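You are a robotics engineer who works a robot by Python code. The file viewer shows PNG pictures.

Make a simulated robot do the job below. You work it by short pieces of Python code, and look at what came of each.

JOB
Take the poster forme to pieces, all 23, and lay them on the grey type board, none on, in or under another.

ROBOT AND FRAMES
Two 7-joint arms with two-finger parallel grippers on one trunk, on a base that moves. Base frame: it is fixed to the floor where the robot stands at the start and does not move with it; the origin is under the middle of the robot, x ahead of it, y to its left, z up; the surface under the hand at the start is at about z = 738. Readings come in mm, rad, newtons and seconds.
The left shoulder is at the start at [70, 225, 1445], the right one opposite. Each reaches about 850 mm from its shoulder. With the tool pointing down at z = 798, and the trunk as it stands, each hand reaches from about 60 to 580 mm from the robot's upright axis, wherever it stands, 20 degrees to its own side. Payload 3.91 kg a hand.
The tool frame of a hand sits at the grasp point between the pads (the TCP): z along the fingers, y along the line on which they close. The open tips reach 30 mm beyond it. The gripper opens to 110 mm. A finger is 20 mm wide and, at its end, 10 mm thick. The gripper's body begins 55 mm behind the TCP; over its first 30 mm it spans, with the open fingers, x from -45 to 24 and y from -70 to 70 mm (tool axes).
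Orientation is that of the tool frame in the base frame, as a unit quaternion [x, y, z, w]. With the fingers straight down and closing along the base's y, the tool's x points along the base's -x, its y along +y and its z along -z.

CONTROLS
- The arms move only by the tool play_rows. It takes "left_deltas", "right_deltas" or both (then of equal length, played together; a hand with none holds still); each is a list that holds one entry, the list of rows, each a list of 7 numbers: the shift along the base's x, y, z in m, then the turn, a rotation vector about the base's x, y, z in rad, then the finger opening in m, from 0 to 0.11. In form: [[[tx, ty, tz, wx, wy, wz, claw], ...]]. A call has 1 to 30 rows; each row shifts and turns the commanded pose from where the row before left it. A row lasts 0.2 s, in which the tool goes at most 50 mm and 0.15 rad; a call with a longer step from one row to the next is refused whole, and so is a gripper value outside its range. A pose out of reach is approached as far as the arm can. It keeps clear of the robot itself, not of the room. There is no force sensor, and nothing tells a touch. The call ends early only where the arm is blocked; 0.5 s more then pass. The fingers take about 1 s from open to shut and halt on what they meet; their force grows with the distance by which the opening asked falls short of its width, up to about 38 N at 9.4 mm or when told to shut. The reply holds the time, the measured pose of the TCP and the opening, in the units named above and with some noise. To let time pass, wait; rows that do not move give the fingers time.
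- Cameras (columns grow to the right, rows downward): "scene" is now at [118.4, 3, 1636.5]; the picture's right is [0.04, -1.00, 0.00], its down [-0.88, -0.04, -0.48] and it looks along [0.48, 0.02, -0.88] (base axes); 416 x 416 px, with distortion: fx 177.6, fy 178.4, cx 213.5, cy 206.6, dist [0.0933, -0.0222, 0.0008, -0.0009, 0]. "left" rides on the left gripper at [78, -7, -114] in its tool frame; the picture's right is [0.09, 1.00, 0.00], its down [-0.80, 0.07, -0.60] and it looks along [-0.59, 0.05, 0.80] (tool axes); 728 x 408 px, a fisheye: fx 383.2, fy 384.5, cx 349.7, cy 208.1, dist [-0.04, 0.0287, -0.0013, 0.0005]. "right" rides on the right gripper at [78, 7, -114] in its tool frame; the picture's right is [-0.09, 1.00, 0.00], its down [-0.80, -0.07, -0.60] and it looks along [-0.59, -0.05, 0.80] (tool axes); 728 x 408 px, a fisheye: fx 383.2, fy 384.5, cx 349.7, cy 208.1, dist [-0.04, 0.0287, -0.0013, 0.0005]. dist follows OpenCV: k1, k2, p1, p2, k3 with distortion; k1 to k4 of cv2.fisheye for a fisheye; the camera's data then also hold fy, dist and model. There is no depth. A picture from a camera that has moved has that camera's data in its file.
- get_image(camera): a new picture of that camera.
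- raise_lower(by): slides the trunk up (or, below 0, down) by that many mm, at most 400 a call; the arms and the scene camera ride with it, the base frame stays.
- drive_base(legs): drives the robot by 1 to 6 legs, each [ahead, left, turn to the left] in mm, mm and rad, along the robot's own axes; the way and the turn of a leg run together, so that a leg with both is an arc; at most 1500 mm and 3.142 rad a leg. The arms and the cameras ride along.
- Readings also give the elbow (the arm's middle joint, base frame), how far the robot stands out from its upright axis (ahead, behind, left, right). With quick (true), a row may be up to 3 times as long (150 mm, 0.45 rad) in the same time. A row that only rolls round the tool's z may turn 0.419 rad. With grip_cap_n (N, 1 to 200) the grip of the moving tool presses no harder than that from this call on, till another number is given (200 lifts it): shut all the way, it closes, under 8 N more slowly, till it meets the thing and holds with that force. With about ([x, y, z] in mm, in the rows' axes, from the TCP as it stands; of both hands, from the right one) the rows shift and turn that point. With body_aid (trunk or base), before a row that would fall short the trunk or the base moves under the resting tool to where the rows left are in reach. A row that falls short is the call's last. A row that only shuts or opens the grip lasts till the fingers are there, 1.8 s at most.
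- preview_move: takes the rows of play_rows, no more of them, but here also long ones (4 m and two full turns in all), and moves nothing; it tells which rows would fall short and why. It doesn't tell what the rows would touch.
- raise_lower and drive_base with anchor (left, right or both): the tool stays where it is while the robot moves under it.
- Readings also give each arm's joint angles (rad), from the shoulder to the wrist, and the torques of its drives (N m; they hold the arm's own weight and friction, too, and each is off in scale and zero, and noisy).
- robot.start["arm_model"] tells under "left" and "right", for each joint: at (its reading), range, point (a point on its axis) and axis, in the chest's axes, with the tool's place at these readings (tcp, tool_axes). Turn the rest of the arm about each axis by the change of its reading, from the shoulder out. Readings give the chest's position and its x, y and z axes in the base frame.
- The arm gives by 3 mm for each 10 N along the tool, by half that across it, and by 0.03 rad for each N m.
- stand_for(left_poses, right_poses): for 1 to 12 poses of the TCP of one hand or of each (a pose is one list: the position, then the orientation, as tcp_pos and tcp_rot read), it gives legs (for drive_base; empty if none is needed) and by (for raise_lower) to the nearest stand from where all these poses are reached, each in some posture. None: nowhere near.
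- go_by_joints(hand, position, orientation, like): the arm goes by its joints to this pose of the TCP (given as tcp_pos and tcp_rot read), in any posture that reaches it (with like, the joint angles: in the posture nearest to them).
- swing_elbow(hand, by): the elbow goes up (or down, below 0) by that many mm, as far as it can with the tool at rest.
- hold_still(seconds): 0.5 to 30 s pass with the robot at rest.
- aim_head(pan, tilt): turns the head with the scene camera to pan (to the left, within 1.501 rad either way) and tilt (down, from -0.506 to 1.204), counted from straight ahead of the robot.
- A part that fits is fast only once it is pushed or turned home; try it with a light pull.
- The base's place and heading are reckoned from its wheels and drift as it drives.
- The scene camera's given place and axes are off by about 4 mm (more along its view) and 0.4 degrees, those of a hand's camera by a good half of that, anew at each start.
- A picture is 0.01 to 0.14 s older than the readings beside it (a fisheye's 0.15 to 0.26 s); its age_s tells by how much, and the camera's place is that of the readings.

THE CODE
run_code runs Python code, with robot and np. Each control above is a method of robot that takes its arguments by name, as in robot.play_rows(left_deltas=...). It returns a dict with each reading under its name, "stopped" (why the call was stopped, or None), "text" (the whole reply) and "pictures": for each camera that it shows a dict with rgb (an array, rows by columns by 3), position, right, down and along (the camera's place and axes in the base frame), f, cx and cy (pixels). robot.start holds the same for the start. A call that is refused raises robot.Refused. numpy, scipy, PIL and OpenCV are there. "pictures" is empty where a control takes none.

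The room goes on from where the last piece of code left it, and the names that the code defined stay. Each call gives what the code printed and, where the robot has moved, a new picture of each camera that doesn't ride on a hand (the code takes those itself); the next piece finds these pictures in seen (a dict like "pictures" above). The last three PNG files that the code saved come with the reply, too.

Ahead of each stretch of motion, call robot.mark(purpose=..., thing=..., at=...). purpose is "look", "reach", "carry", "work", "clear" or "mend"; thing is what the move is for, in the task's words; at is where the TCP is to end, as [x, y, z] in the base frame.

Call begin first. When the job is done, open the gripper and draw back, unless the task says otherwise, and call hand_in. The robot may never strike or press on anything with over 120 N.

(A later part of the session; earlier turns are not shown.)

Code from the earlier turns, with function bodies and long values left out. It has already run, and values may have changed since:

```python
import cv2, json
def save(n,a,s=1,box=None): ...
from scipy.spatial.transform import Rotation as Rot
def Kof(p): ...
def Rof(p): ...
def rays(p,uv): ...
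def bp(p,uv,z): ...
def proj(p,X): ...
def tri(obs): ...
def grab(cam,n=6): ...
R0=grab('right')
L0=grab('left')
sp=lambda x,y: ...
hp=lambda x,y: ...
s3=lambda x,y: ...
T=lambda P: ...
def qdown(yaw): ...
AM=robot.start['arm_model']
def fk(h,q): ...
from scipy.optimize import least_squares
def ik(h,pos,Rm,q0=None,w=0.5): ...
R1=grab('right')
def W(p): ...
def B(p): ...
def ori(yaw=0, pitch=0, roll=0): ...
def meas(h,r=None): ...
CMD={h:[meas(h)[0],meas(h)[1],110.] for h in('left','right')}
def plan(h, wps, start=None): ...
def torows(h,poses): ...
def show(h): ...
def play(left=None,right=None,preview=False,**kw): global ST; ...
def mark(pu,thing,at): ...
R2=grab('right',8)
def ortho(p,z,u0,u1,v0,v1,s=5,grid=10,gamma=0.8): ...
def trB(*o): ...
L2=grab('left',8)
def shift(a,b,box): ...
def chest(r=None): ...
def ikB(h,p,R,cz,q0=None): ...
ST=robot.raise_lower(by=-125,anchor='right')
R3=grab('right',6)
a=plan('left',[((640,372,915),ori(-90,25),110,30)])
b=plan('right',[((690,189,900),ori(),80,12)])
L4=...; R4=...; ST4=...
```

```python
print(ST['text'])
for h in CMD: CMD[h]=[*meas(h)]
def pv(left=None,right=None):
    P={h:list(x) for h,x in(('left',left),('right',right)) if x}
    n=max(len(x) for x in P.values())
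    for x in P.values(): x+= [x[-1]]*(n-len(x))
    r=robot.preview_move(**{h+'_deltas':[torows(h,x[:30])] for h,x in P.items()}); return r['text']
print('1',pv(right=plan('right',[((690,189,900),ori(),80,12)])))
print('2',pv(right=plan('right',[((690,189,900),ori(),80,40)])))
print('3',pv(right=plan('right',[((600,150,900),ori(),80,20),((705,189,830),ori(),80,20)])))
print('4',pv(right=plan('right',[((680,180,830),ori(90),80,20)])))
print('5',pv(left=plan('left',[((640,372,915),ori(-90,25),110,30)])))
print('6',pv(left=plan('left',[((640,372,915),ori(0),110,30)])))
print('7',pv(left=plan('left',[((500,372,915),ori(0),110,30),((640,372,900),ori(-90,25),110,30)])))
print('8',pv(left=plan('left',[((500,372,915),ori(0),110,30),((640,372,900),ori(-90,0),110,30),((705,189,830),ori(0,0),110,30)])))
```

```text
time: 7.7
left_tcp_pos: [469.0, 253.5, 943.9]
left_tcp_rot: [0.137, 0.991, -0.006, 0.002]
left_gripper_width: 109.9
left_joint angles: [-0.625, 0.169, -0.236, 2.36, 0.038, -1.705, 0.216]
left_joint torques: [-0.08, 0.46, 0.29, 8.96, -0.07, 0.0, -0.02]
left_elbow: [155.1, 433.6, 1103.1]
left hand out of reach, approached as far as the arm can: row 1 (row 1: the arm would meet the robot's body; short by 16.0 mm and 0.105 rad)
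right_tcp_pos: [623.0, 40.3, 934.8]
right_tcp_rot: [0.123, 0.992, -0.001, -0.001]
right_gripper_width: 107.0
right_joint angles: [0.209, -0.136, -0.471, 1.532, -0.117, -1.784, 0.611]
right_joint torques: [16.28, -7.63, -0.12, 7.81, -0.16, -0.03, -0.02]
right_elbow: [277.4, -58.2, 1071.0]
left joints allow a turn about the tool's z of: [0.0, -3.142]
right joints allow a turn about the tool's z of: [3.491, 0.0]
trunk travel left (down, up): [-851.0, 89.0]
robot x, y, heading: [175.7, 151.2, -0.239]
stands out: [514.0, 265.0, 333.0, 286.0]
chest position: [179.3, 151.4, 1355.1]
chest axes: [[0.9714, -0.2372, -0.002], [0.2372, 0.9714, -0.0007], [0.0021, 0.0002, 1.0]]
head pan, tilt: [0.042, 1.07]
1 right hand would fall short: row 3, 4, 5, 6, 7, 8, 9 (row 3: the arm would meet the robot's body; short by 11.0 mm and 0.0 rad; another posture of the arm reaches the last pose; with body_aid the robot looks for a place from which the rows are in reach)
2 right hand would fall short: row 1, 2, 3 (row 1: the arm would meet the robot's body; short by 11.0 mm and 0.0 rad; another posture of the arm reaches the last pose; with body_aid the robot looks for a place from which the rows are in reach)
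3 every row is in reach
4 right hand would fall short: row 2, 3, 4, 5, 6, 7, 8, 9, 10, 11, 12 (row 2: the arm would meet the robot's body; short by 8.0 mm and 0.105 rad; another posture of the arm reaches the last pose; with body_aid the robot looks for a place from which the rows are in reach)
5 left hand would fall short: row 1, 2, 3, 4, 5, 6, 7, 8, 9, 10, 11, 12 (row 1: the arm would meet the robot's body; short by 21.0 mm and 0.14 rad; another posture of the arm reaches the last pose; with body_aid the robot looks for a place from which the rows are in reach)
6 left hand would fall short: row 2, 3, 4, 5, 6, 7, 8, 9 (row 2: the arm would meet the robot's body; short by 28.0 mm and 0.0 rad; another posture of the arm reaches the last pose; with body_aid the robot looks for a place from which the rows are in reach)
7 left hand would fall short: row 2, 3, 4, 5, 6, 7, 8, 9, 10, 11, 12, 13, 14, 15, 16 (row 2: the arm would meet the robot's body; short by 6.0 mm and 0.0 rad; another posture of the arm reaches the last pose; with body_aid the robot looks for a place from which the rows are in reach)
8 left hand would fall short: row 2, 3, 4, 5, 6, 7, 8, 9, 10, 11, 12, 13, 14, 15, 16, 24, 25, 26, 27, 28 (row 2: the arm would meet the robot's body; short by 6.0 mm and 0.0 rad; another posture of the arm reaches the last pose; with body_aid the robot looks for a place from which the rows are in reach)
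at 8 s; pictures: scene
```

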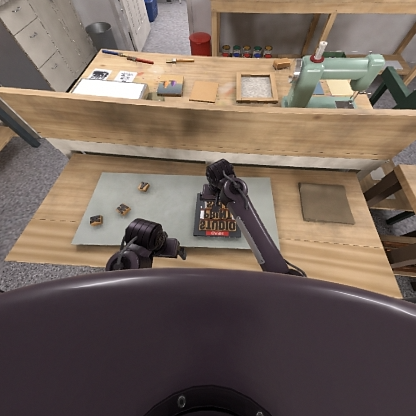

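```python
def swivel(h,q):
    p,R,pts,_=fk(h,q); s,e,w=pts[1],pts[3],pts[5]; a=(w-s)/np.linalg.norm(w-s)
    d=np.array([0,0,-1.]); d-=a*(d@a); d/=np.linalg.norm(d); o=np.cross(a,d)*(1 if h=='left' else -1)
    return np.arctan2((e-s)@o,(e-s)@d)
def ikS(h,p,R,cz,sw,q0=None):
    c,A=chest(); c=c.copy(); c[2]=cz; pos=A.T@(W(p)-c); Rm=A.T@R.as_matrix(); rg=np.array(AM[h]['range'])
    def f(q):
        p,R,_,_=fk(h,q); return np.r_[p-pos,300*Rot.from_matrix(R@Rm.T).as_rotvec(),30*(swivel(h,q)-np.radians(sw))]
    s=least_squares(f,np.array(q0 or ST[h+'_joint angles']),bounds=(rg[:,0]+.01,rg[:,1]-.01))
    return s.x,round(float(np.linalg.norm(s.fun)),1),fk(h,s.x)[2][3].round()
for h in CMD: print(h,np.degrees(swivel(h,ST[h+'_joint angles'])))
for sw in(25,40,55):
    print(sw)
    print(' R',*ikS('right',(690,189,900),ori(),1355,sw)); print(' R',*ikS('right',(705,189,822),ori(),1320,sw))
    for p in[(560,180,822),(680,180,822),(520,-45,865),(710,-45,822)]: print(' R90',p,*ikS('right',p,ori(90),1320,sw))
    print(' L',*ikS('left',(640,372,915),ori(-90,25),1355,sw))
    for p in[(560,200,822),(520,475,865),(760,420,815)]: print(' L90',p,*ikS('left',p,ori(-90),1320,sw))
```

```text
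left 0.1833580620124373
right -1.0136956079945636
25
 R [ 0.73 -0.14 -0.39  0.76 -1.07 -1.39  1.45] 0.0 [ 279. -175. -207.]
 R [ 0.74 -0.16 -0.44  0.61 -0.67 -1.29  1.09] 0.0 [ 280. -168. -205.]
 R90 (560, 180, 822) [ 0.4  -0.01 -0.54  1.2  -1.46 -1.37  0.39] 2.6 [ 200. -213. -269.]
 R90 (680, 180, 822) [ 0.66 -0.11 -0.45  0.77 -0.88 -1.32 -0.28] 0.0 [ 264. -185. -224.]
 R90 (520, -45, 865) [ 0.01  0.35 -0.49  1.79  1.41 -1.89 -2.45] 0.0 [  88. -321. -284.]
 R90 (710, -45, 822) [ 0.6   0.18 -0.09  0.85 -0.99 -1.33 -0.61] 0.0 [ 250. -278. -233.]
 L [ 0.4  -0.04 -0.08  1.25  1.46 -2.   -2.93] 18.2 [ 203.  212. -268.]
 L90 (560, 200, 822) [ 0.4  -0.01 -0.55  1.2  -1.46 -1.37  0.39] 2.3 [ 201.  212. -269.]
 L90 (520, 475, 865) [-0.02  0.35 -0.33  1.77  1.42 -1.9  -2.62] 0.0 [  81.  322. -284.]
 L90 (760, 420, 815) [ 0.79  0.11 -0.13  0.52 -0.56 -1.25 -1.02] 0.0 [ 293.  254. -196.]
40
 R [ 0.83 -0.11 -0.54  0.66 -1.21 -1.23  1.65] 0.0 [ 298. -181. -187.]
 R [ 0.83 -0.15 -0.54  0.5  -0.84 -1.18  1.28] 0.0 [ 296. -169. -187.]
 R90 (560, 180, 822) [ 0.58  0.12 -0.88  1.2  -1.46 -1.06  0.63] 4.8 [ 243. -247. -243.]
 R90 (680, 180, 822) [ 0.76 -0.08 -0.6   0.67 -1.05 -1.17 -0.05] 0.0 [ 285. -190. -204.]
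 R90 (520, -45, 865) [ 0.03  0.39 -0.53  1.78  1.46 -1.92 -2.46] 6.7 [  94. -329. -281.]
 R90 (710, -45, 822) [ 0.69  0.25 -0.28  0.76 -1.15 -1.16 -0.38] 0.0 [ 268. -295. -213.]
 L [ 0.4  -0.04 -0.08  1.26  1.46 -2.   -2.92] 25.8 [ 203.  212. -268.]
 L90 (560, 200, 822) [ 0.58  0.12 -0.87  1.19 -1.46 -1.07  0.62] 4.6 [ 242.  244. -243.]
 L90 (520, 475, 865) [-0.01  0.38 -0.37  1.76  1.46 -1.92 -2.63] 6.9 [  85.  330. -281.]
 L90 (760, 420, 815) [ 0.86  0.13 -0.23  0.42 -0.7  -1.17 -0.86] 0.0 [ 306.  260. -180.]
55
 R [ 0.91 -0.09 -0.72  0.6  -1.28 -1.05  1.79] 0.0 [ 313. -184. -169.]
 R [ 0.89 -0.16 -0.64  0.41 -0.92 -1.07  1.4 ] 0.0 [ 307. -166. -171.]
 R90 (560, 180, 822) [ 0.68  0.16 -1.04  1.21 -1.45 -0.91  0.75] 0.0 [ 264. -257. -225.]
 R90 (680, 180, 822) [ 0.85 -0.07 -0.77  0.6  -1.14 -1.    0.11] 0.0 [ 301. -191. -186.]
 R90 (520, -45, 865) [ 0.04  0.4  -0.54  1.79  1.46 -1.93 -2.45] 14.3 [  96. -332. -279.]
 R90 (710, -45, 822) [ 0.77  0.31 -0.51  0.71 -1.22 -0.97 -0.21] 0.0 [ 282. -307. -194.]
 L [ 0.4  -0.04 -0.08  1.26  1.46 -2.   -2.92] 33.5 [ 202.  212. -268.]
 L90 (560, 200, 822) [ 0.68  0.16 -1.05  1.21 -1.45 -0.91  0.74] 0.0 [ 265.  255. -224.]
 L90 (520, 475, 865) [-0.    0.39 -0.38  1.76  1.46 -1.93 -2.61] 14.5 [  86.  333. -279.]
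 L90 (760, 420, 815) [ 0.91  0.14 -0.31  0.34 -0.77 -1.09 -0.77] 0.0 [ 315.  260. -167.]
at 8 s; pictures: none, as the robot has not moved
```

```python
def ikJ(h,p,R,cz,j5,q0=None):
    c,A=chest(); c=c.copy(); c[2]=cz; pos=A.T@(W(p)-c); Rm=A.T@R.as_matrix(); rg=np.array(AM[h]['range'])
    def f(q):
        p,R,_,_=fk(h,q); return np.r_[p-pos,300*Rot.from_matrix(R@Rm.T).as_rotvec(),30*(q[4]-j5)]
    s=least_squares(f,np.array(ST[h+'_joint angles'] if q0 is None else q0),bounds=(rg[:,0]+.01,rg[:,1]-.01))
    return s.x,round(float(np.linalg.norm(s.fun)),1),fk(h,s.x)[2][3].round()
for j5 in(-.4,-.7,-1.0):
    print(j5)
    print(' R',*ikJ('right',(690,189,900),ori(),1355,j5)); print(' R',*ikJ('right',(705,189,822),ori(),1320,j5))
    for p in[(560,180,822),(560,150,860),(680,180,822),(520,45,865),(520,-45,865),(710,-45,822),(765,25,822)]: print(' R90',p,*ikJ('right',p,ori(90),1320,j5))
    print(' L',*ikJ('left',(660,350,915),ori(-90,0),1355,j5))
print(*ikJ('left',(640,372,915),ori(-90,25),1355,-1.3))
```

```text
-0.4
 R [ 0.54 -0.2  -0.32  0.99 -0.4  -1.56  0.78] 0.0 [ 235. -160. -241.]
 R [ 0.65 -0.19 -0.37  0.71 -0.4  -1.37  0.8 ] 0.0 [ 261. -160. -221.]
 R90 (560, 180, 822) [ 0.11 -0.07 -0.46  1.46 -0.4  -1.59 -0.7 ] 0.0 [ 119. -197. -294.]
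 R90 (560, 150, 860) [ 0.05 -0.08 -0.36  1.62 -0.4  -1.71 -0.8 ] 0.0 [ 103. -195. -297.]
 R90 (680, 180, 822) [ 0.52 -0.16 -0.37  0.92 -0.4  -1.45 -0.78] 0.0 [ 230. -170. -247.]
 R90 (520, 45, 865) [-0.18 -0.04 -0.11  1.89 -0.4  -1.73 -1.07] 0.0 [  34. -210. -298.]
 R90 (520, -45, 865) [-0.19 -0.09  0.16  1.92 -0.4  -1.72 -1.35] 0.0 [  30. -200. -297.]
 R90 (710, -45, 822) [ 0.46  0.06  0.04  1.03 -0.4  -1.48 -1.23] 0.0 [ 220. -243. -258.]
 R90 (765, 25, 822) [ 0.78 -0.   -0.15  0.55 -0.4  -1.3  -1.07] 0.0 [ 293. -221. -199.]
 L [ 0.29 -0.07 -0.03  1.42 -0.4  -1.72 -1.13] 0.0 [ 172.  203. -281.]
-0.7
 R [ 0.6  -0.18 -0.31  0.92 -0.7  -1.53  1.06] 0.0 [ 249. -165. -232.]
 R [ 0.75 -0.16 -0.45  0.59 -0.7  -1.27  1.12] 0.0 [ 282. -168. -202.]
 R90 (560, 180, 822) [ 0.15 -0.08 -0.41  1.42 -0.7  -1.59 -0.45] 0.0 [ 129. -195. -292.]
 R90 (560, 150, 860) [ 0.07 -0.12 -0.28  1.59 -0.7  -1.72 -0.58] 0.0 [ 108. -183. -295.]
 R90 (680, 180, 822) [ 0.59 -0.13 -0.39  0.84 -0.7  -1.39 -0.48] 0.0 [ 248. -179. -236.]
 R90 (520, 45, 865) [-0.16 -0.11 -0.02  1.87 -0.7  -1.75 -0.88] 0.0 [  41. -191. -297.]
 R90 (520, -45, 865) [-0.15 -0.16  0.26  1.9  -0.7  -1.75 -1.16] 0.0 [  41. -182. -296.]
 R90 (710, -45, 822) [ 0.51  0.11  0.02  0.96 -0.7  -1.44 -0.94] 0.0 [ 231. -257. -250.]
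 R90 (765, 25, 822) [ 0.91  0.04 -0.31  0.36 -0.7  -1.15 -0.75] 0.0 [ 316. -231. -168.]
 L [ 0.32 -0.09  0.05  1.38 -0.7  -1.73 -0.9 ] 0.0 [ 180.  198. -277.]
-1.0
 R [ 0.7  -0.15 -0.35  0.79 -1.   -1.44  1.37] 0.0 [ 272. -173. -214.]
 R [ 0.98 -0.18 -0.79  0.29 -1.   -0.9   1.52] 0.0 [ 319. -156. -150.]
 R90 (560, 180, 822) [ 0.2  -0.08 -0.38  1.36 -1.   -1.57 -0.18] 0.0 [ 145. -193. -288.]
 R90 (560, 150, 860) [ 0.1  -0.17 -0.19  1.54 -1.   -1.75 -0.36] 0.0 [ 117. -169. -291.]
 R90 (680, 180, 822) [ 0.73 -0.09 -0.54  0.7  -1.   -1.22 -0.12] 0.0 [ 279. -188. -211.]
 R90 (520, 45, 865) [-0.12 -0.19  0.08  1.83 -1.   -1.79 -0.69] 0.0 [  52. -169. -295.]
 R90 (520, -45, 865) [-0.09 -0.23  0.37  1.86 -1.   -1.78 -0.98] 0.0 [  59. -164. -294.]
 R90 (710, -45, 822) [ 0.6   0.18 -0.1   0.84 -1.   -1.32 -0.6 ] 0.0 [ 251. -278. -232.]
 R90 (765, 25, 822) [ 1.06  0.02 -0.55  0.13 -0.86 -0.91 -0.55] 5.1 [ 338. -221. -132.]
 L [ 0.37 -0.11  0.13  1.32 -1.   -1.75 -0.66] 0.0 [ 194.  193. -271.]
[ 0.53 -0.39  0.94  1.29 -1.3  -1.91 -0.95] 0.2 [ 222.  125. -238.]
at 8 s; pictures: none, as the robot has not moved
```

```python
def t(h,*w): 
    ps=plan(h,[(p,ori(*o) if isinstance(o,tuple) else ori(o),80,s) for p,o,s in w]); print(h,[x[:2] for x in w],len(ps),'->',pv(**{h:ps})[:330]); print()
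t('left',((450,440,930),0,45),((660,420,900),-90,45))
t('left',((450,440,930),0,45),((600,440,900),0,45),((660,350,900),-90,45))
t('left',((450,440,930),0,45),((660,420,900),-90,45),((560,200,822),-90,45))
t('left',((450,440,930),0,45),((660,420,900),-90,45),((680,200,822),-90,45))
t('left',((450,440,930),0,45),((660,420,900),-90,45),((520,340,860),-90,45))
t('right',((640,140,900),0,45),((705,189,860),0,45),((705,189,822),0,45))
t('right',((640,160,890),0,45),((690,189,865),0,45),((705,189,822),0,45))
t('right',((660,100,880),0,45),((660,100,880),90,45),((560,180,822),90,45))
t('right',((660,100,880),0,45),((660,100,880),90,45),((680,180,822),90,45))
t('right',((660,100,880),0,45),((660,100,880),90,45),((520,45,860),90,45))
t('right',((660,100,880),0,45),((660,100,880),90,45),((560,120,860),90,45))
```

```text
left [((450, 440, 930), 0), ((660, 420, 900), -90)] 15 -> left hand would fall short: row 1, 2, 3, 4, 5, 6, 7, 8, 9, 10, 11, 12, 13, 14, 15 (row 1: the arm would meet the robot's body; short by 33.0 mm and 0.017 rad; another posture of the arm reaches the last pose; with body_aid the robot looks for a place from which the rows are in reach)

left [((450, 440, 930), 0), ((600, 440, 900), 0), ((660, 350, 900), -90)] 19 -> left hand would fall short: row 1, 2, 3, 4, 5, 6, 7, 8, 9, 10, 11, 12, 13, 14, 15, 16, 17, 18, 19 (row 1: the arm would meet the robot's body; short by 33.0 mm and 0.017 rad; another posture of the arm reaches the last pose; with body_aid the robot looks for a place from which the rows are in reach)

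left [((450, 440, 930), 0), ((660, 420, 900), -90), ((560, 200, 822), -90)] 21 -> left hand would fall short: row 1, 2, 3, 4, 5, 6, 7, 8, 9, 10, 11, 12, 13, 14, 15 (row 1: the arm would meet the robot's body; short by 33.0 mm and 0.017 rad; the last pose is in reach with the trunk moved by -400.0 mm; with body_aid the robot looks for a place from which the rows are in reach)

left [((450, 440, 930), 0), ((660, 420, 900), -90), ((680, 200, 822), -90)] 21 -> left hand would fall short: row 1, 2, 3, 4, 5, 6, 7, 8, 9, 10, 11, 12, 13, 14, 15, 21 (row 1: the arm would meet the robot's body; short by 33.0 mm and 0.017 rad; the last pose is in reach with the trunk moved by -100.0 mm; with body_aid the robot looks for a place from which the rows are in reach)

left [((450, 440, 930), 0), ((660, 420, 900), -90), ((520, 340, 860), -90)] 19 -> left hand would fall short: row 1, 2, 3, 4, 5, 6, 7, 8, 9, 10, 11, 12, 13, 14, 15 (row 1: the arm would meet the robot's body; short by 33.0 mm and 0.017 rad; another posture of the arm reaches the last pose; with body_aid the robot looks for a place from which the rows are in reach)

right [((640, 140, 900), 0), ((705, 189, 860), 0), ((705, 189, 822), 0)] 6 -> every row is in reach

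right [((640, 160, 890), 0), ((690, 189, 865), 0), ((705, 189, 822), 0)] 6 -> right hand would fall short: row 3 (row 3: the arm would meet the robot's body; short by 28.0 mm and 0.0 rad; another posture of the arm reaches the last pose; with body_aid the robot looks for a place from which the rows are in reach)

right [((660, 100, 880), 0), ((660, 100, 880), 90), ((560, 180, 822), 90)] 19 -> every row is in reach

right [((660, 100, 880), 0), ((660, 100, 880), 90), ((680, 180, 822), 90)] 18 -> every row is in reach

right [((660, 100, 880), 0), ((660, 100, 880), 90), ((520, 45, 860), 90)] 19 -> every row is in reach

right [((660, 100, 880), 0), ((660, 100, 880), 90), ((560, 120, 860), 90)] 18 -> every row is in reach
at 8 s; pictures: scene
```

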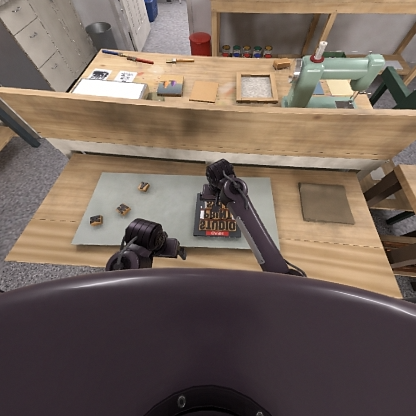

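```python
import re
def firstshort(h,ps):
    tx=pv(**{h:ps}); m=re.search(r'fall short: row (\d+)',tx); return (None if not m else ps[int(m.group(1))-1][0], tx[tx.find('(row'):][:60])
for u in(563,618,673):
    for z in(822,855):
        ps=plan('right',[((u,80,880),ori(0),50,100),((u,80,z),ori(90),50,100)])
        ps=[ps[1],ps[-7],ps[-1]]; ps+=plan('right',[((u,150,z),ori(90),50,35),((u,270,z),ori(90),50,6)],start=ps[-1])
        print(u,z,len(ps),firstshort('right',ps))
for z in(822,845,865):
    ps=plan('right',[((660,140,880),ori(0),50,40),((703,150,z),ori(0),50,40),((703,230,z),ori(0),50,4)]); print('stick',z,firstshort('right',ps))
```

```text
563 822 25 (None, 'h')
563 855 25 (array([563., 240., 855.]), "(row 20: the arm would meet the robot's body; short by 4.0 m")
618 822 25 (array([618., 246., 822.]), "(row 21: the arm would meet the robot's body; short by 6.0 m")
618 855 25 (array([618., 228., 855.]), "(row 18: the arm would meet the robot's body; short by 6.0 m")
673 822 25 (array([673., 240., 822.]), "(row 20: the arm would meet the robot's body; short by 4.0 m")
673 855 25 (array([673., 246., 855.]), "(row 21: the arm would meet the robot's body; short by 5.0 m")
stick 822 (array([703., 206., 822.]), "(row 19: the arm would meet the robot's body; short by 4.0 m")
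stick 845 (array([703., 222., 845.]), "(row 23: the arm would meet the robot's body; short by 3.0 m")
stick 865 (array([703., 230., 865.]), "(row 25: the arm would meet the robot's body; short by 5.0 m")
at 8 s; pictures: scene
```

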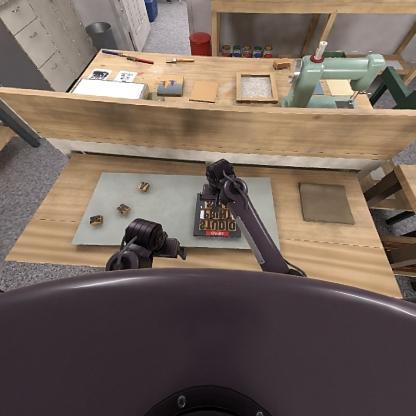

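```python
def play(left=None,right=None,quiet=False,**kw):
    global ST
    P={h:list(x) for h,x in(('left',left),('right',right)) if x}
    n=max(len(x) for x in P.values())
    for x in P.values(): x+= [x[-1]]*(n-len(x))
    for i in range(0,n,30):
        args={h+'_deltas':[torows(h,x[i:i+30])] for h,x in P.items()}
        tx=robot.preview_move(**args)['text']
        if 'every row is in reach' not in tx or 'fall short' in tx: raise RuntimeError('preview: '+tx)
        ST=robot.play_rows(**args,**kw)
        for h,x in P.items(): CMD[h]=list(x[i:i+30][-1])
        if ST['stopped'] or 'out of reach' in ST['text'] or 'blocked' in ST['text']:
            print(ST['text'])
            for h in P: CMD[h][0],CMD[h][1]=meas(h)[:2]
            raise RuntimeError('stopped')
    if not quiet:
        for h in P: show(h)
    return True
CMD['right'][2]=107; CMD['left'][2]=110
mark('reach','blue stick of the forme',(695,187,868))
play(right=plan('right',[((640,150,900),ori(),92,35),((695,187,868),ori(),78,25)]))
q,e,el=ikJ('left',(650,355,890),ori(-90),1355,0.0); print(q,e,el)
mark('reach','letters of the forme',(650,355,890))
ST=robot.go_by_joints(hand='left',position=W((650,355,890)).tolist(),orientation=ori(-90).as_quat().tolist(),like=q.tolist()); print(ST['text'])
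CMD['left']=[np.array([650,355,890.]),ori(-90),110]
show('left'); show('right')
R5=grab('right',6); L5=grab('left',6); ST5=ST
save('l.png',L5['rgb'][::-1,::-1],2); save('r.png',R5['rgb'][::-1,::-1],2)
```

```text
right t 9.7 pos [695.48 188.49 868.5 ] err [0.48 1.49 0.5 ] rot err [-0.13  0.1   0.23] grip 78.3 elbow [ 376.   30. 1119.] chest z 1354.8 
[ 0.23 -0.03 -0.13  1.43 -0.   -1.66 -1.44] 0.0 [ 156.  213. -287.]
time: 12.2
left_tcp_pos: [716.6, 187.5, 890.5]
left_tcp_rot: [0.789, 0.614, -0.001, -0.002]
left_gripper_width: 109.9
left_joint angles: [0.225, -0.035, -0.11, 1.44, -0.106, -1.669, -1.358]
left_joint torques: [10.99, -1.0, 0.14, 9.25, 0.01, 0.09, 0.06]
left_elbow: [377.0, 321.6, 1067.6]
right_tcp_pos: [720.5, 15.8, 868.0]
right_tcp_rot: [0.118, 0.993, -0.001, -0.001]
right_gripper_width: 78.3
right_joint angles: [0.564, -0.19, -0.358, 0.88, -0.335, -1.461, 0.735]
right_joint torques: [22.81, -6.41, 0.27, 7.57, -0.08, 0.02, 0.0]
right_elbow: [373.6, -66.1, 1117.2]
trunk travel left (down, up): [-851.0, 89.0]
robot x, y, heading: [175.7, 151.2, -0.239]
stands out: [614.0, 265.0, 283.0, 289.0]
chest position: [181.5, 151.7, 1355.3]
chest axes: [[0.9714, -0.2373, -0.0041], [0.2372, 0.9714, -0.0006], [0.0041, -0.0004, 1.0]]
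head pan, tilt: [0.042, 1.07]
left t 12.2 pos [650.57 354.16 890.5 ] err [ 0.57 -0.84  0.5 ] rot err [ 0.05  0.25 -0.32] grip 109.9 elbow [ 289.  403. 1068.] chest z 1355.3 
right t 12.2 pos [695.61 188.42 868.  ] err [ 0.61  1.42 -0.  ] rot err [-0.13  0.1   0.35] grip 78.3 elbow [ 379.   26. 1117.] chest z 1355.3
at 12 s; pictures: scene, l.png, r.png
```

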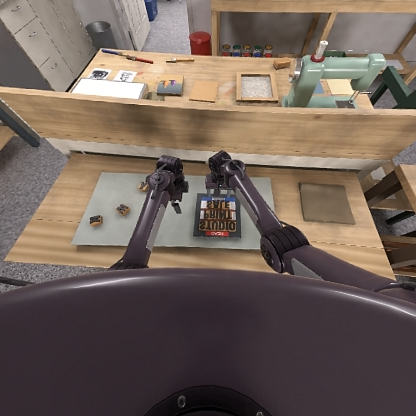

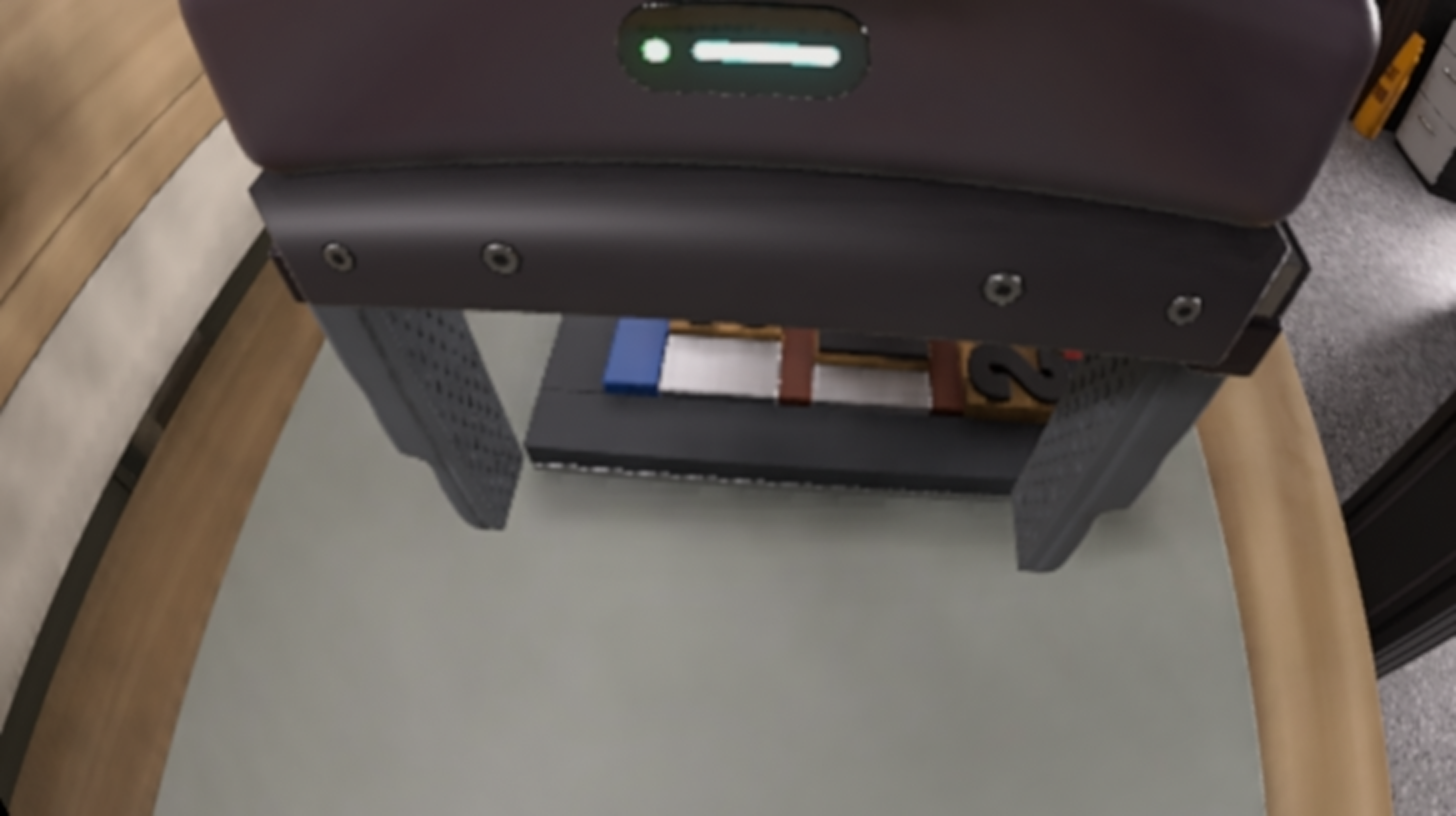

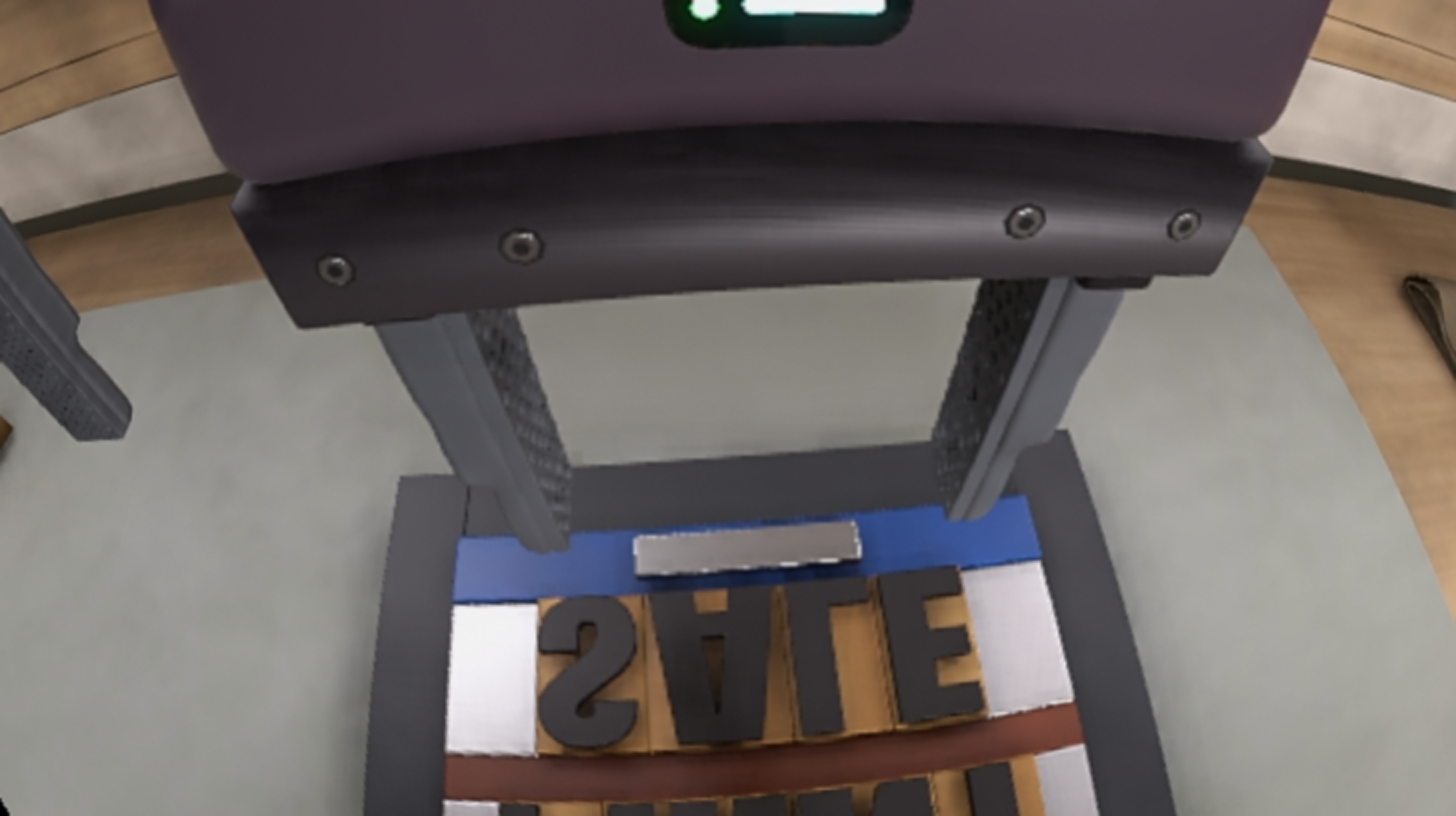

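```python
def zoom(p,box,s,name=None,gamma=0.7,tick=10,pts=None):
    x0,y0,x1,y1=box; a=p['rgb'][y0:y1,x0:x1]
    a=cv2.resize(a,None,fx=s,fy=s,interpolation=cv2.INTER_CUBIC); a=((a/255.)**gamma*255).astype(np.uint8).copy()
    for x in range(-(-x0//tick)*tick,x1,tick):
        X=int((x-x0+.5)*s); cv2.line(a,(X,0),(X,8),(255,255,0),1); cv2.putText(a,str(x),(X-11,20),0,.38,(255,255,0),1)
        for y in range(-(-y0//tick)*tick,y1,tick): cv2.circle(a,(X,int((y-y0+.5)*s)),1,(0,255,0),-1)
    for y in range(-(-y0//tick)*tick,y1,tick):
        Y=int((y-y0+.5)*s); cv2.line(a,(0,Y),(8,Y),(255,255,0),1); cv2.putText(a,str(y),(9,Y+4),0,.38,(255,255,0),1)
    if pts is not None:
        for x,y in pts: cv2.drawMarker(a,(int((x-x0+.5)*s),int((y-y0+.5)*s)),(255,0,0),cv2.MARKER_CROSS,7,1)
    if name: save(name,a)
    return a
zoom(L5,(185,150,485,260),5,'l.png'); zoom(R5,(180,90,370,205),8,'r.png'); zoom(R5,(370,80,560,195),8,'r2.png')
```

```text
at 12 s; pictures: l.png, r.png, r2.png
```

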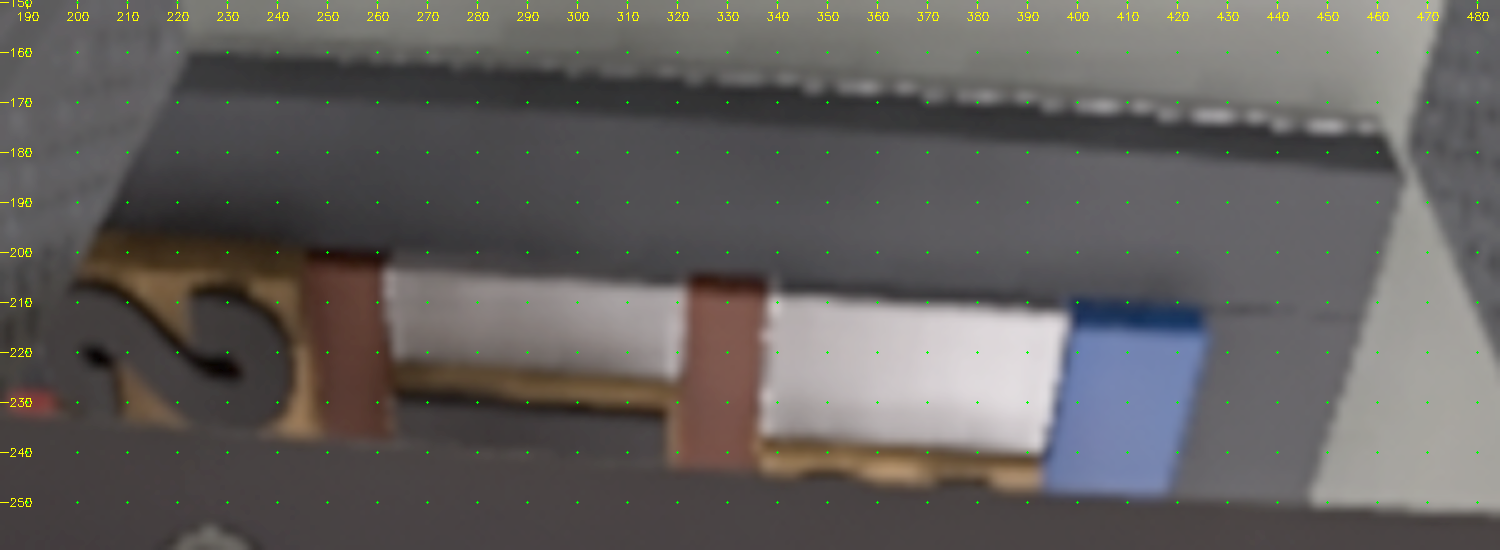

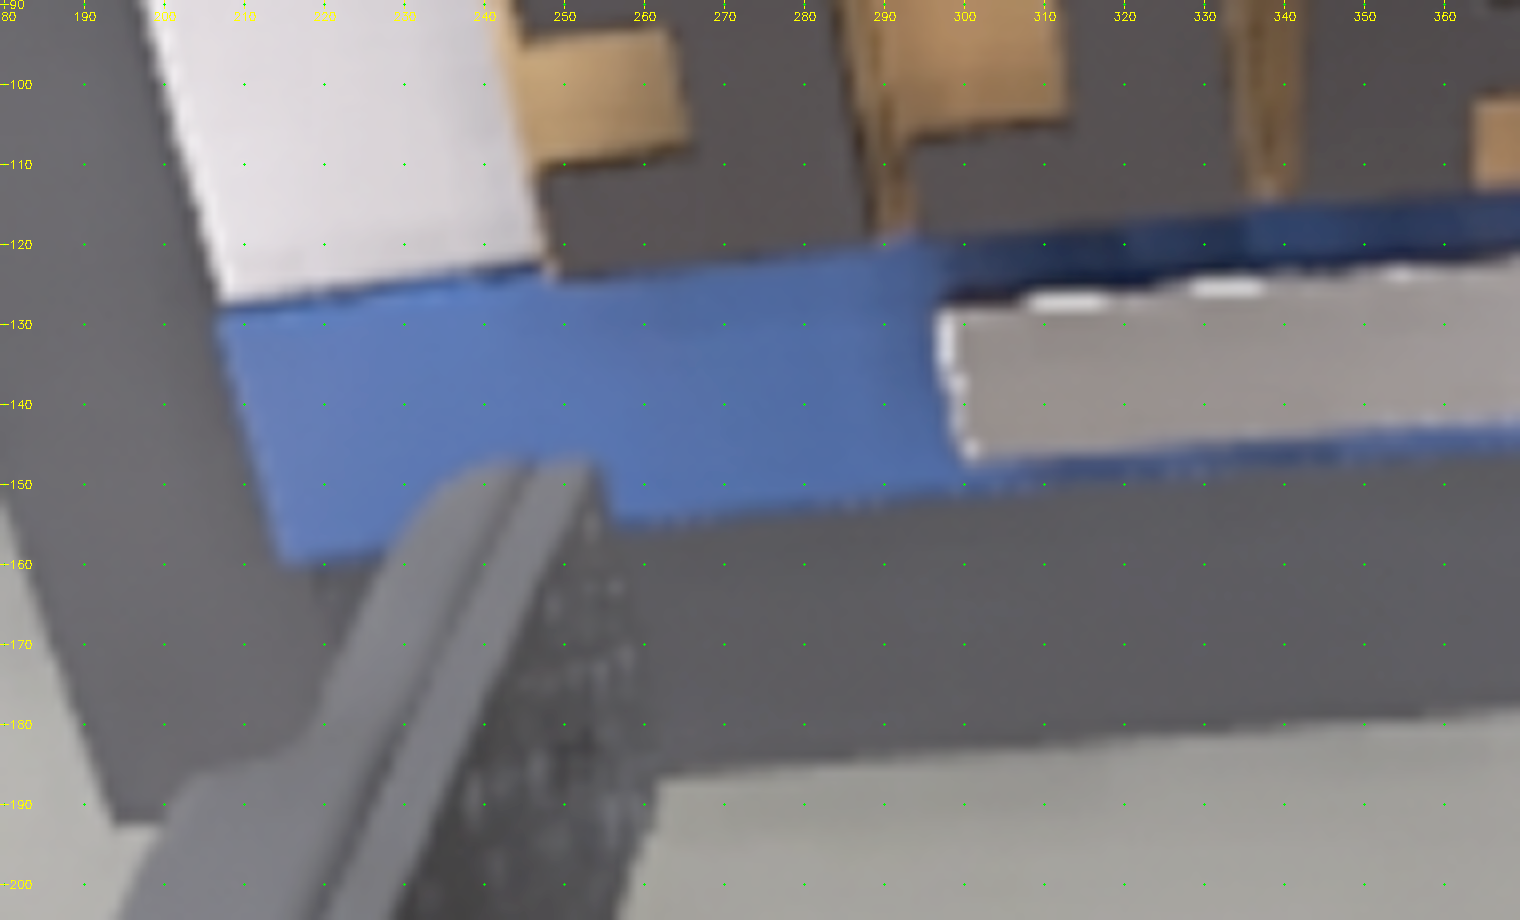

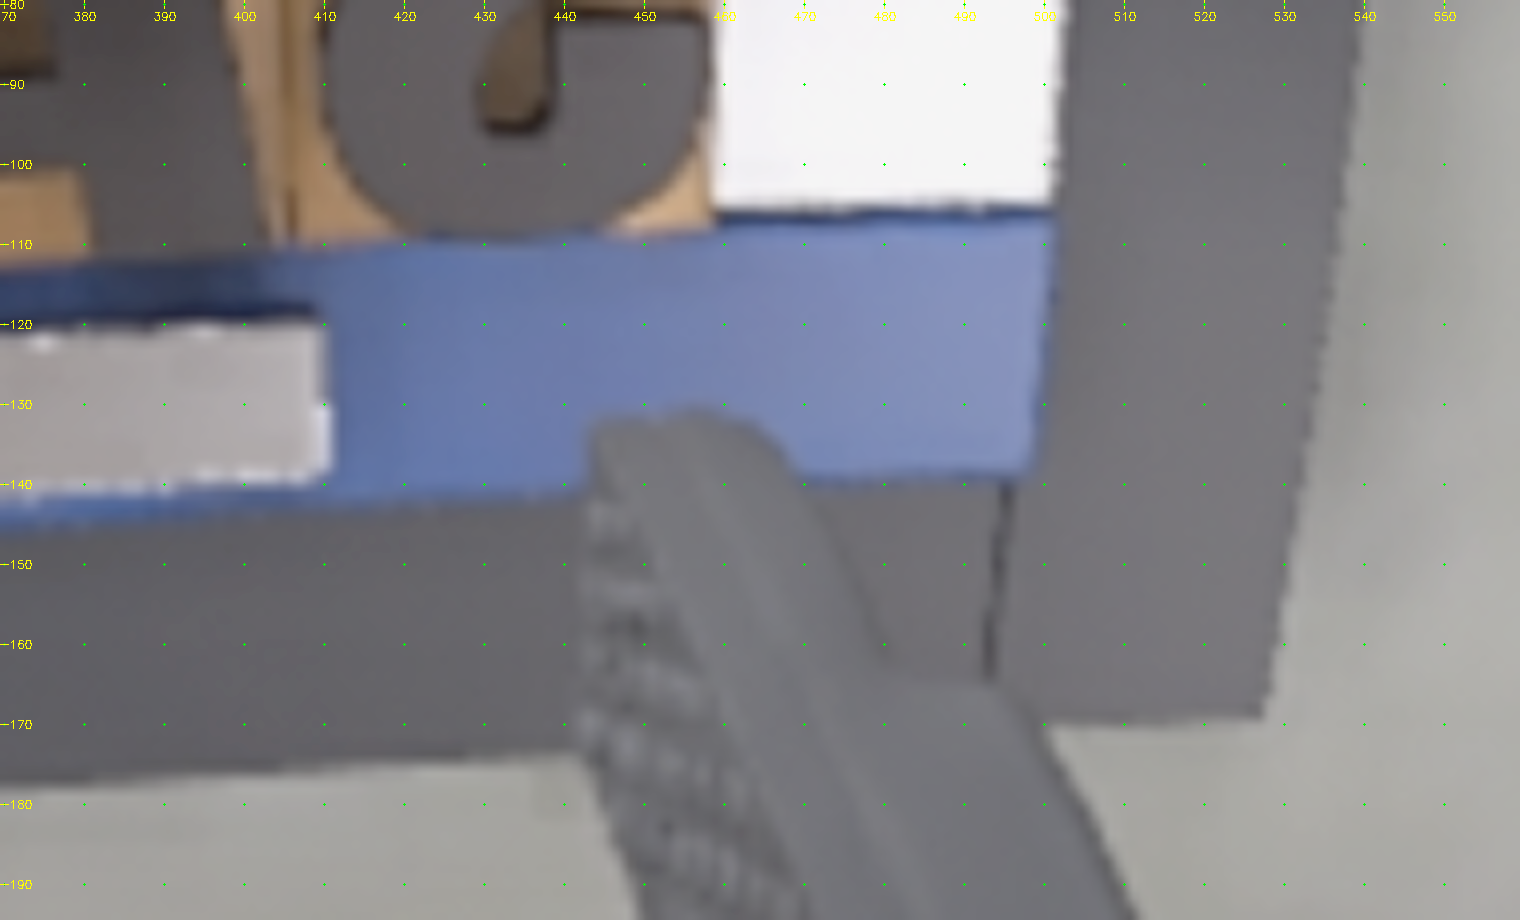

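```python
def cam_in_tool(h,p,st):
    R=Rot.from_quat(st[h+'_tcp_rot']).as_matrix(); return R.T@(p['position']-np.array(st[h+'_tcp_pos'])), R.T@Rof(p)
for h,lst in(('right',[(R5,ST5),(R4,ST4),(R0,robot.start)]),('left',[(L5,ST5),(L4,ST4),(L0,robot.start)])):
    for p,st in lst:
        a,M=cam_in_tool(h,p,st); print(h,a,M.T.round(4).tolist())
def toolcam(h,p,pos,M):
    q=dict(p); q['position']=pos; q['right'],q['down'],q['along']=M.T; return q
NOM={h:(np.mean([cam_in_tool(h,*x)[0] for x in l],0),Rot.from_matrix([cam_in_tool(h,*x)[1] for x in l]).mean().as_matrix()) for h,l in(('right',[(R5,ST5),(R4,ST4),(R0,robot.start)]),('left',[(L5,ST5),(L4,ST4),(L0,robot.start)]))}
def tips(w): return np.array([[10,-w/2,30],[-10,-w/2,30],[10,-w/2-10,30],[10,w/2,30],[-10,w/2,30],[10,w/2+10,30]])
ims=[]
for h,p,w in(('right',R5,78.3),('right',R3,109.9),('left',L5,109.9)):
    uv=proj(toolcam(h,p,*NOM[h]),tips(w)); print(h,w,uv.tolist())
    row=[]
    for k in(0,3):
        c=uv[k].round().astype(int); row.append(zoom(p,(c[0]-35,c[1]-15,c[0]+35,c[1]+55),10,pts=uv,gamma=0.6))
    ims.append(np.hstack(row))
for i,a in enumerate(ims): save(f't{i}.png',a)
```

```text
right [  77.65    7.41 -112.68] [[-0.0915, 0.9958, -0.0009], [-0.8014, -0.0742, -0.5935], [-0.5911, -0.0536, 0.8048]]
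right [  77.27    7.66 -114.38] [[-0.0889, 0.996, -0.0007], [-0.8013, -0.0719, -0.5939], [-0.5916, -0.0523, 0.8046]]
right [  77.83    6.83 -113.33] [[-0.087, 0.9962, 0.0019], [-0.8, -0.0687, -0.5961], [-0.5937, -0.0534, 0.8029]]
left [  77.69   -6.96 -114.2 ] [[0.0892, 0.996, -0.0004], [-0.8013, 0.0715, -0.594], [-0.5916, 0.0533, 0.8045]]
left [  77.55   -5.88 -114.88] [[0.0882, 0.9961, 0.0003], [-0.8016, 0.0711, -0.5936], [-0.5913, 0.0521, 0.8047]]
left [  77.62   -7.23 -114.86] [[0.0898, 0.996, 0.0002], [-0.8007, 0.0723, -0.5947], [-0.5923, 0.0533, 0.8039]]
right 78.3 [[255.32400361106778, 142.56359064928], [264.6378916252067, 181.8565650238719], [233.66030214452246, 145.17410620966717], [440.34322288249524, 127.55289560280642], [439.0301332167837, 168.60303435213993], [463.1777327351863, 126.59860752831644]]
right 109.9 [[221.51295287657283, 146.71726507373305], [232.3865657443597, 184.87743678094], [201.33680546111484, 149.40702635786403], [476.0827626825699, 126.14673606515468], [472.8052084630851, 166.63588922000963], [497.67088114080536, 125.53220597464285]]
left 109.9 [[222.82569253600073, 125.20799634483835], [226.08062980254647, 165.48449824779254], [201.40169772437292, 124.61301027513922], [475.914060540301, 145.56582078693083], [465.21991795283884, 183.6185338449776], [496.0584199387764, 148.250892004722]]
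at 12 s; pictures: t0.png, t1.png, t2.png
```

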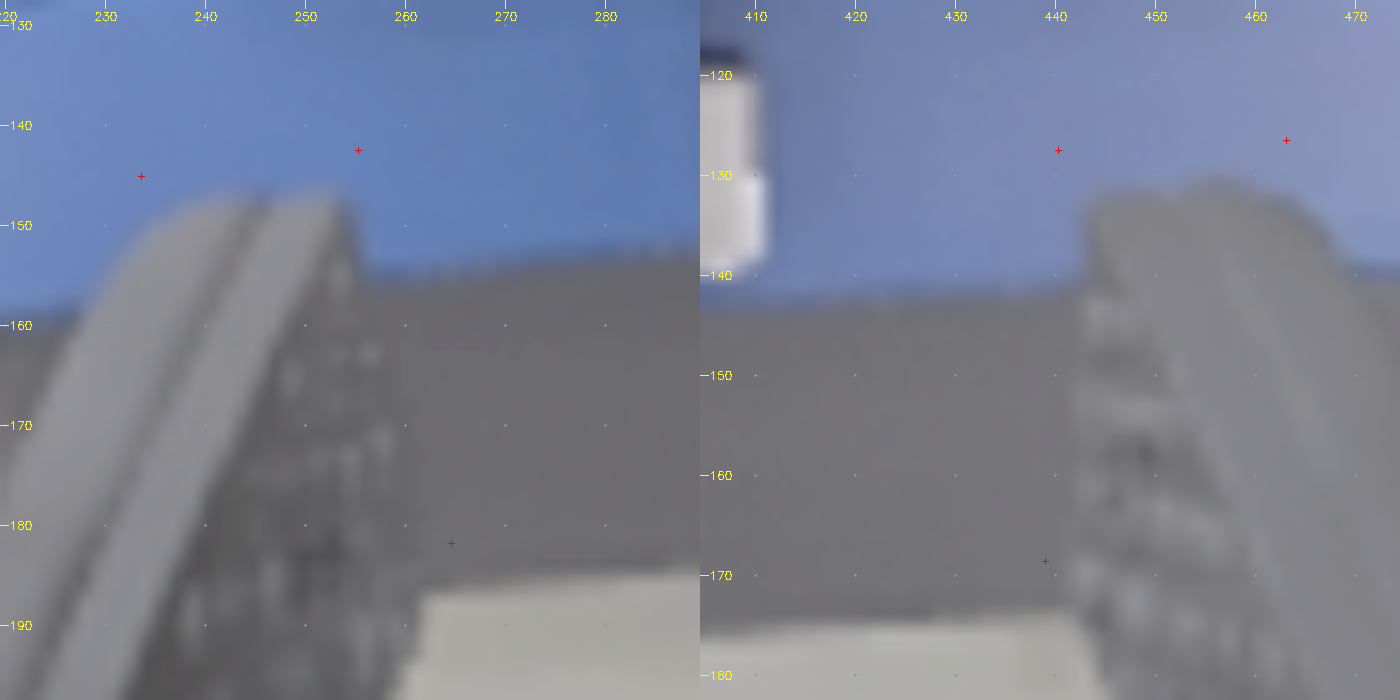

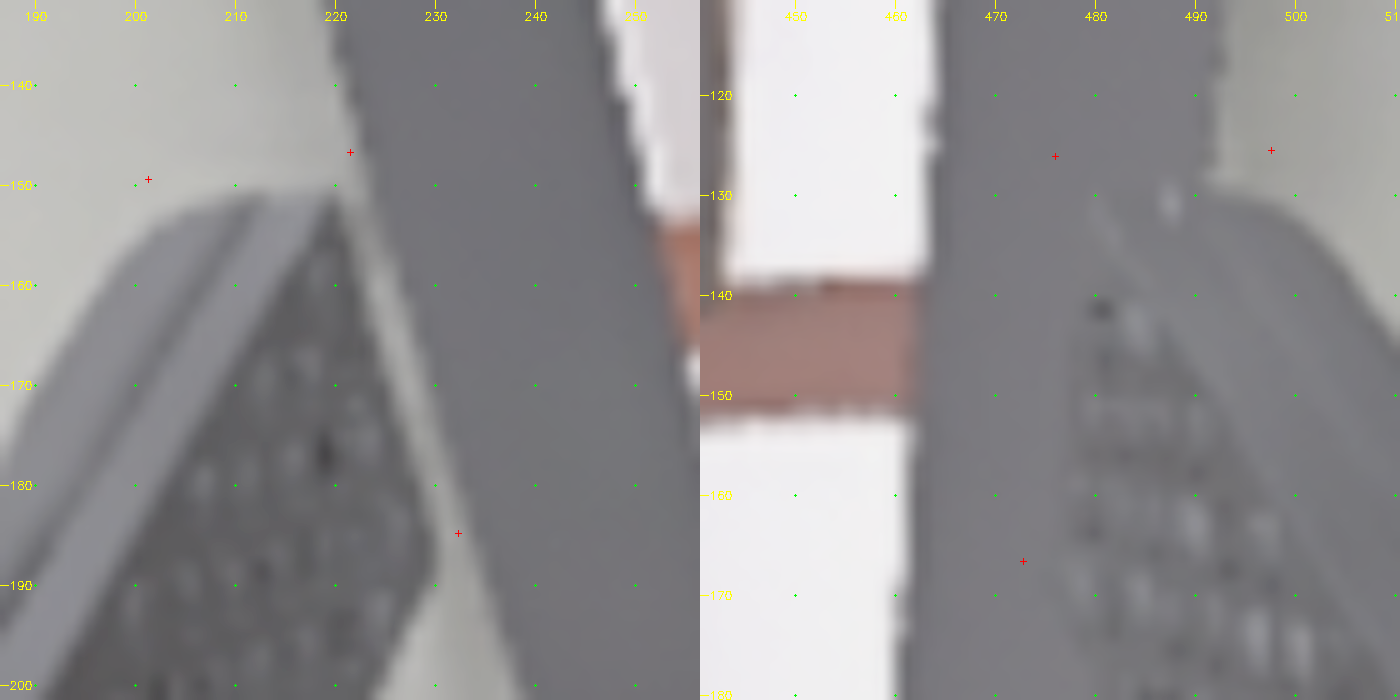

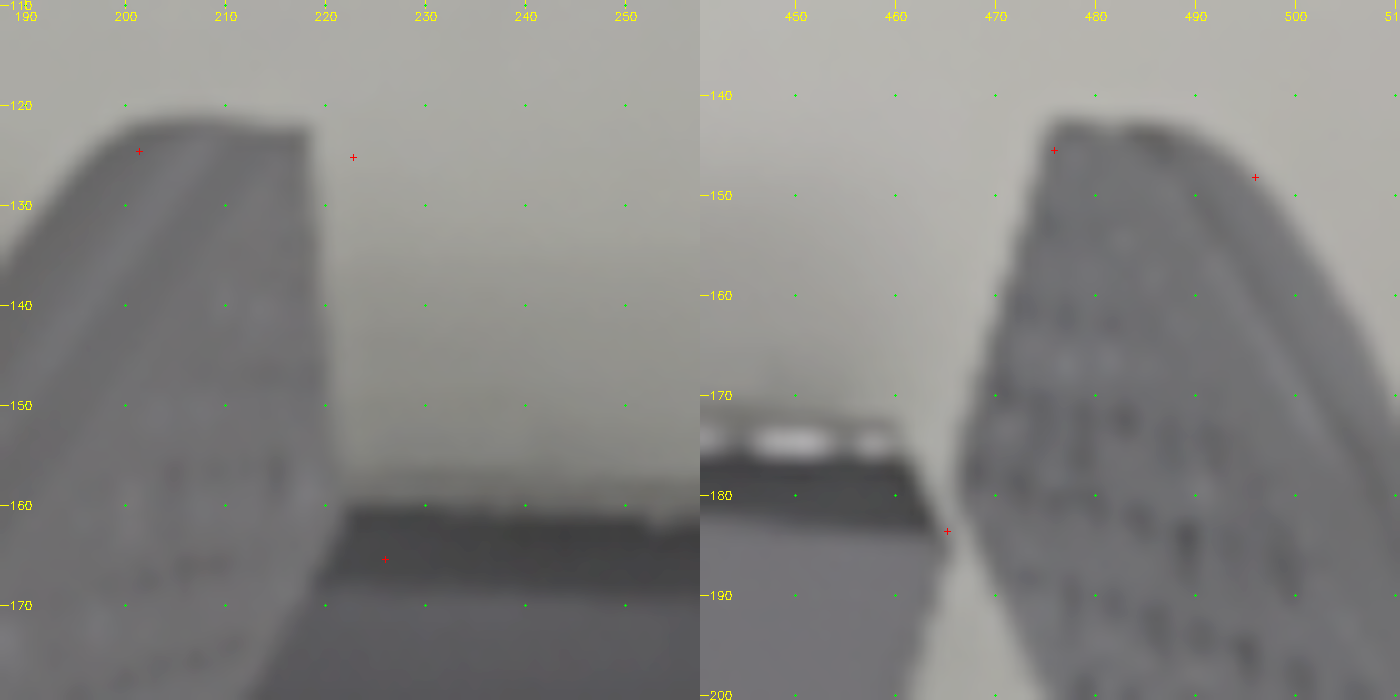

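```python
COR={'right':np.array([-0.35,-1.75,0]),'left':np.array([1.05,1.4,0])}   # along picture right, down, along
def fix(p,h):
    q=dict(p); q['position']=p['position']+Rof(p)@COR[h]; return q
r5,l5,r2,r3,r4,r1,l2=fix(R5,'right'),fix(L5,'left'),fix(R2,'right'),fix(R3,'right'),fix(R4,'right'),fix(R1,'right'),fix(L2,'left')
print('blue near left',trB((r5,(501.3,107.3)),(l5,(398.6,214.3))))
print('blue far left',trB((r5,(498.5,138.7)),(l5,(426,216))))
print('chase far left',trB((r5,(527.3,169.2)),(l5,(464.5,184.5))))
print('blue far right',trB((r5,(214.5,160.3)),(r2,hp(540,458)),(r3,hp(540,458))))
print('chase far right',trB((r5,(193.7,192.5)),(r2,hp(504,491))))
print('chase far left',trB((r5,(527.3,169.2)),(r2,hp(959,463))))
for z in(795,797,799): print(z,B(bp(r5,[(296.5,128),(299.8,147.3),(409.8,119.6),(410.5,139.3)],z))[:,:2].tolist())
save('o1.png',ortho(r5,793,630,750,75,305,6)); save('o2.png',ortho(l5,793,540,750,230,320,6))
```

```text
blue near left (array([692.79, 271.81, 792.44]), [0.09, 0.09])
blue far left (array([712.5 , 272.04, 792.37]), [0.18, 0.18])
chase far left (array([737.07, 297.27, 786.62]), [0.2, 0.2])
blue far right (array([714.93, 105.26, 789.01]), [0.68, 0.73, 1.11])
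chase far right (array([743.15,  77.84, 776.86]), [0.1, 0.1])
chase far left (array([739.15, 298.81, 783.54]), [0.1, 0.1])
795 [[697.2897825252637, 159.89897823333317], [708.9293695864881, 159.9527138047165], [697.4031093636653, 219.83091566308994], [709.0429158436094, 220.0666359940786]]
797 [[696.4171388889376, 160.2831058913292], [707.9307318716741, 160.33625979570294], [696.5292390076543, 219.56630301881157], [708.0430490339869, 219.7994717673663]]
799 [[695.5444952526115, 160.6672335493252], [706.9320941568602, 160.71980578668942], [695.6553686516432, 219.30169037453322], [707.0431822243644, 219.532307540654]]
at 12 s; pictures: o1.png, o2.png
```

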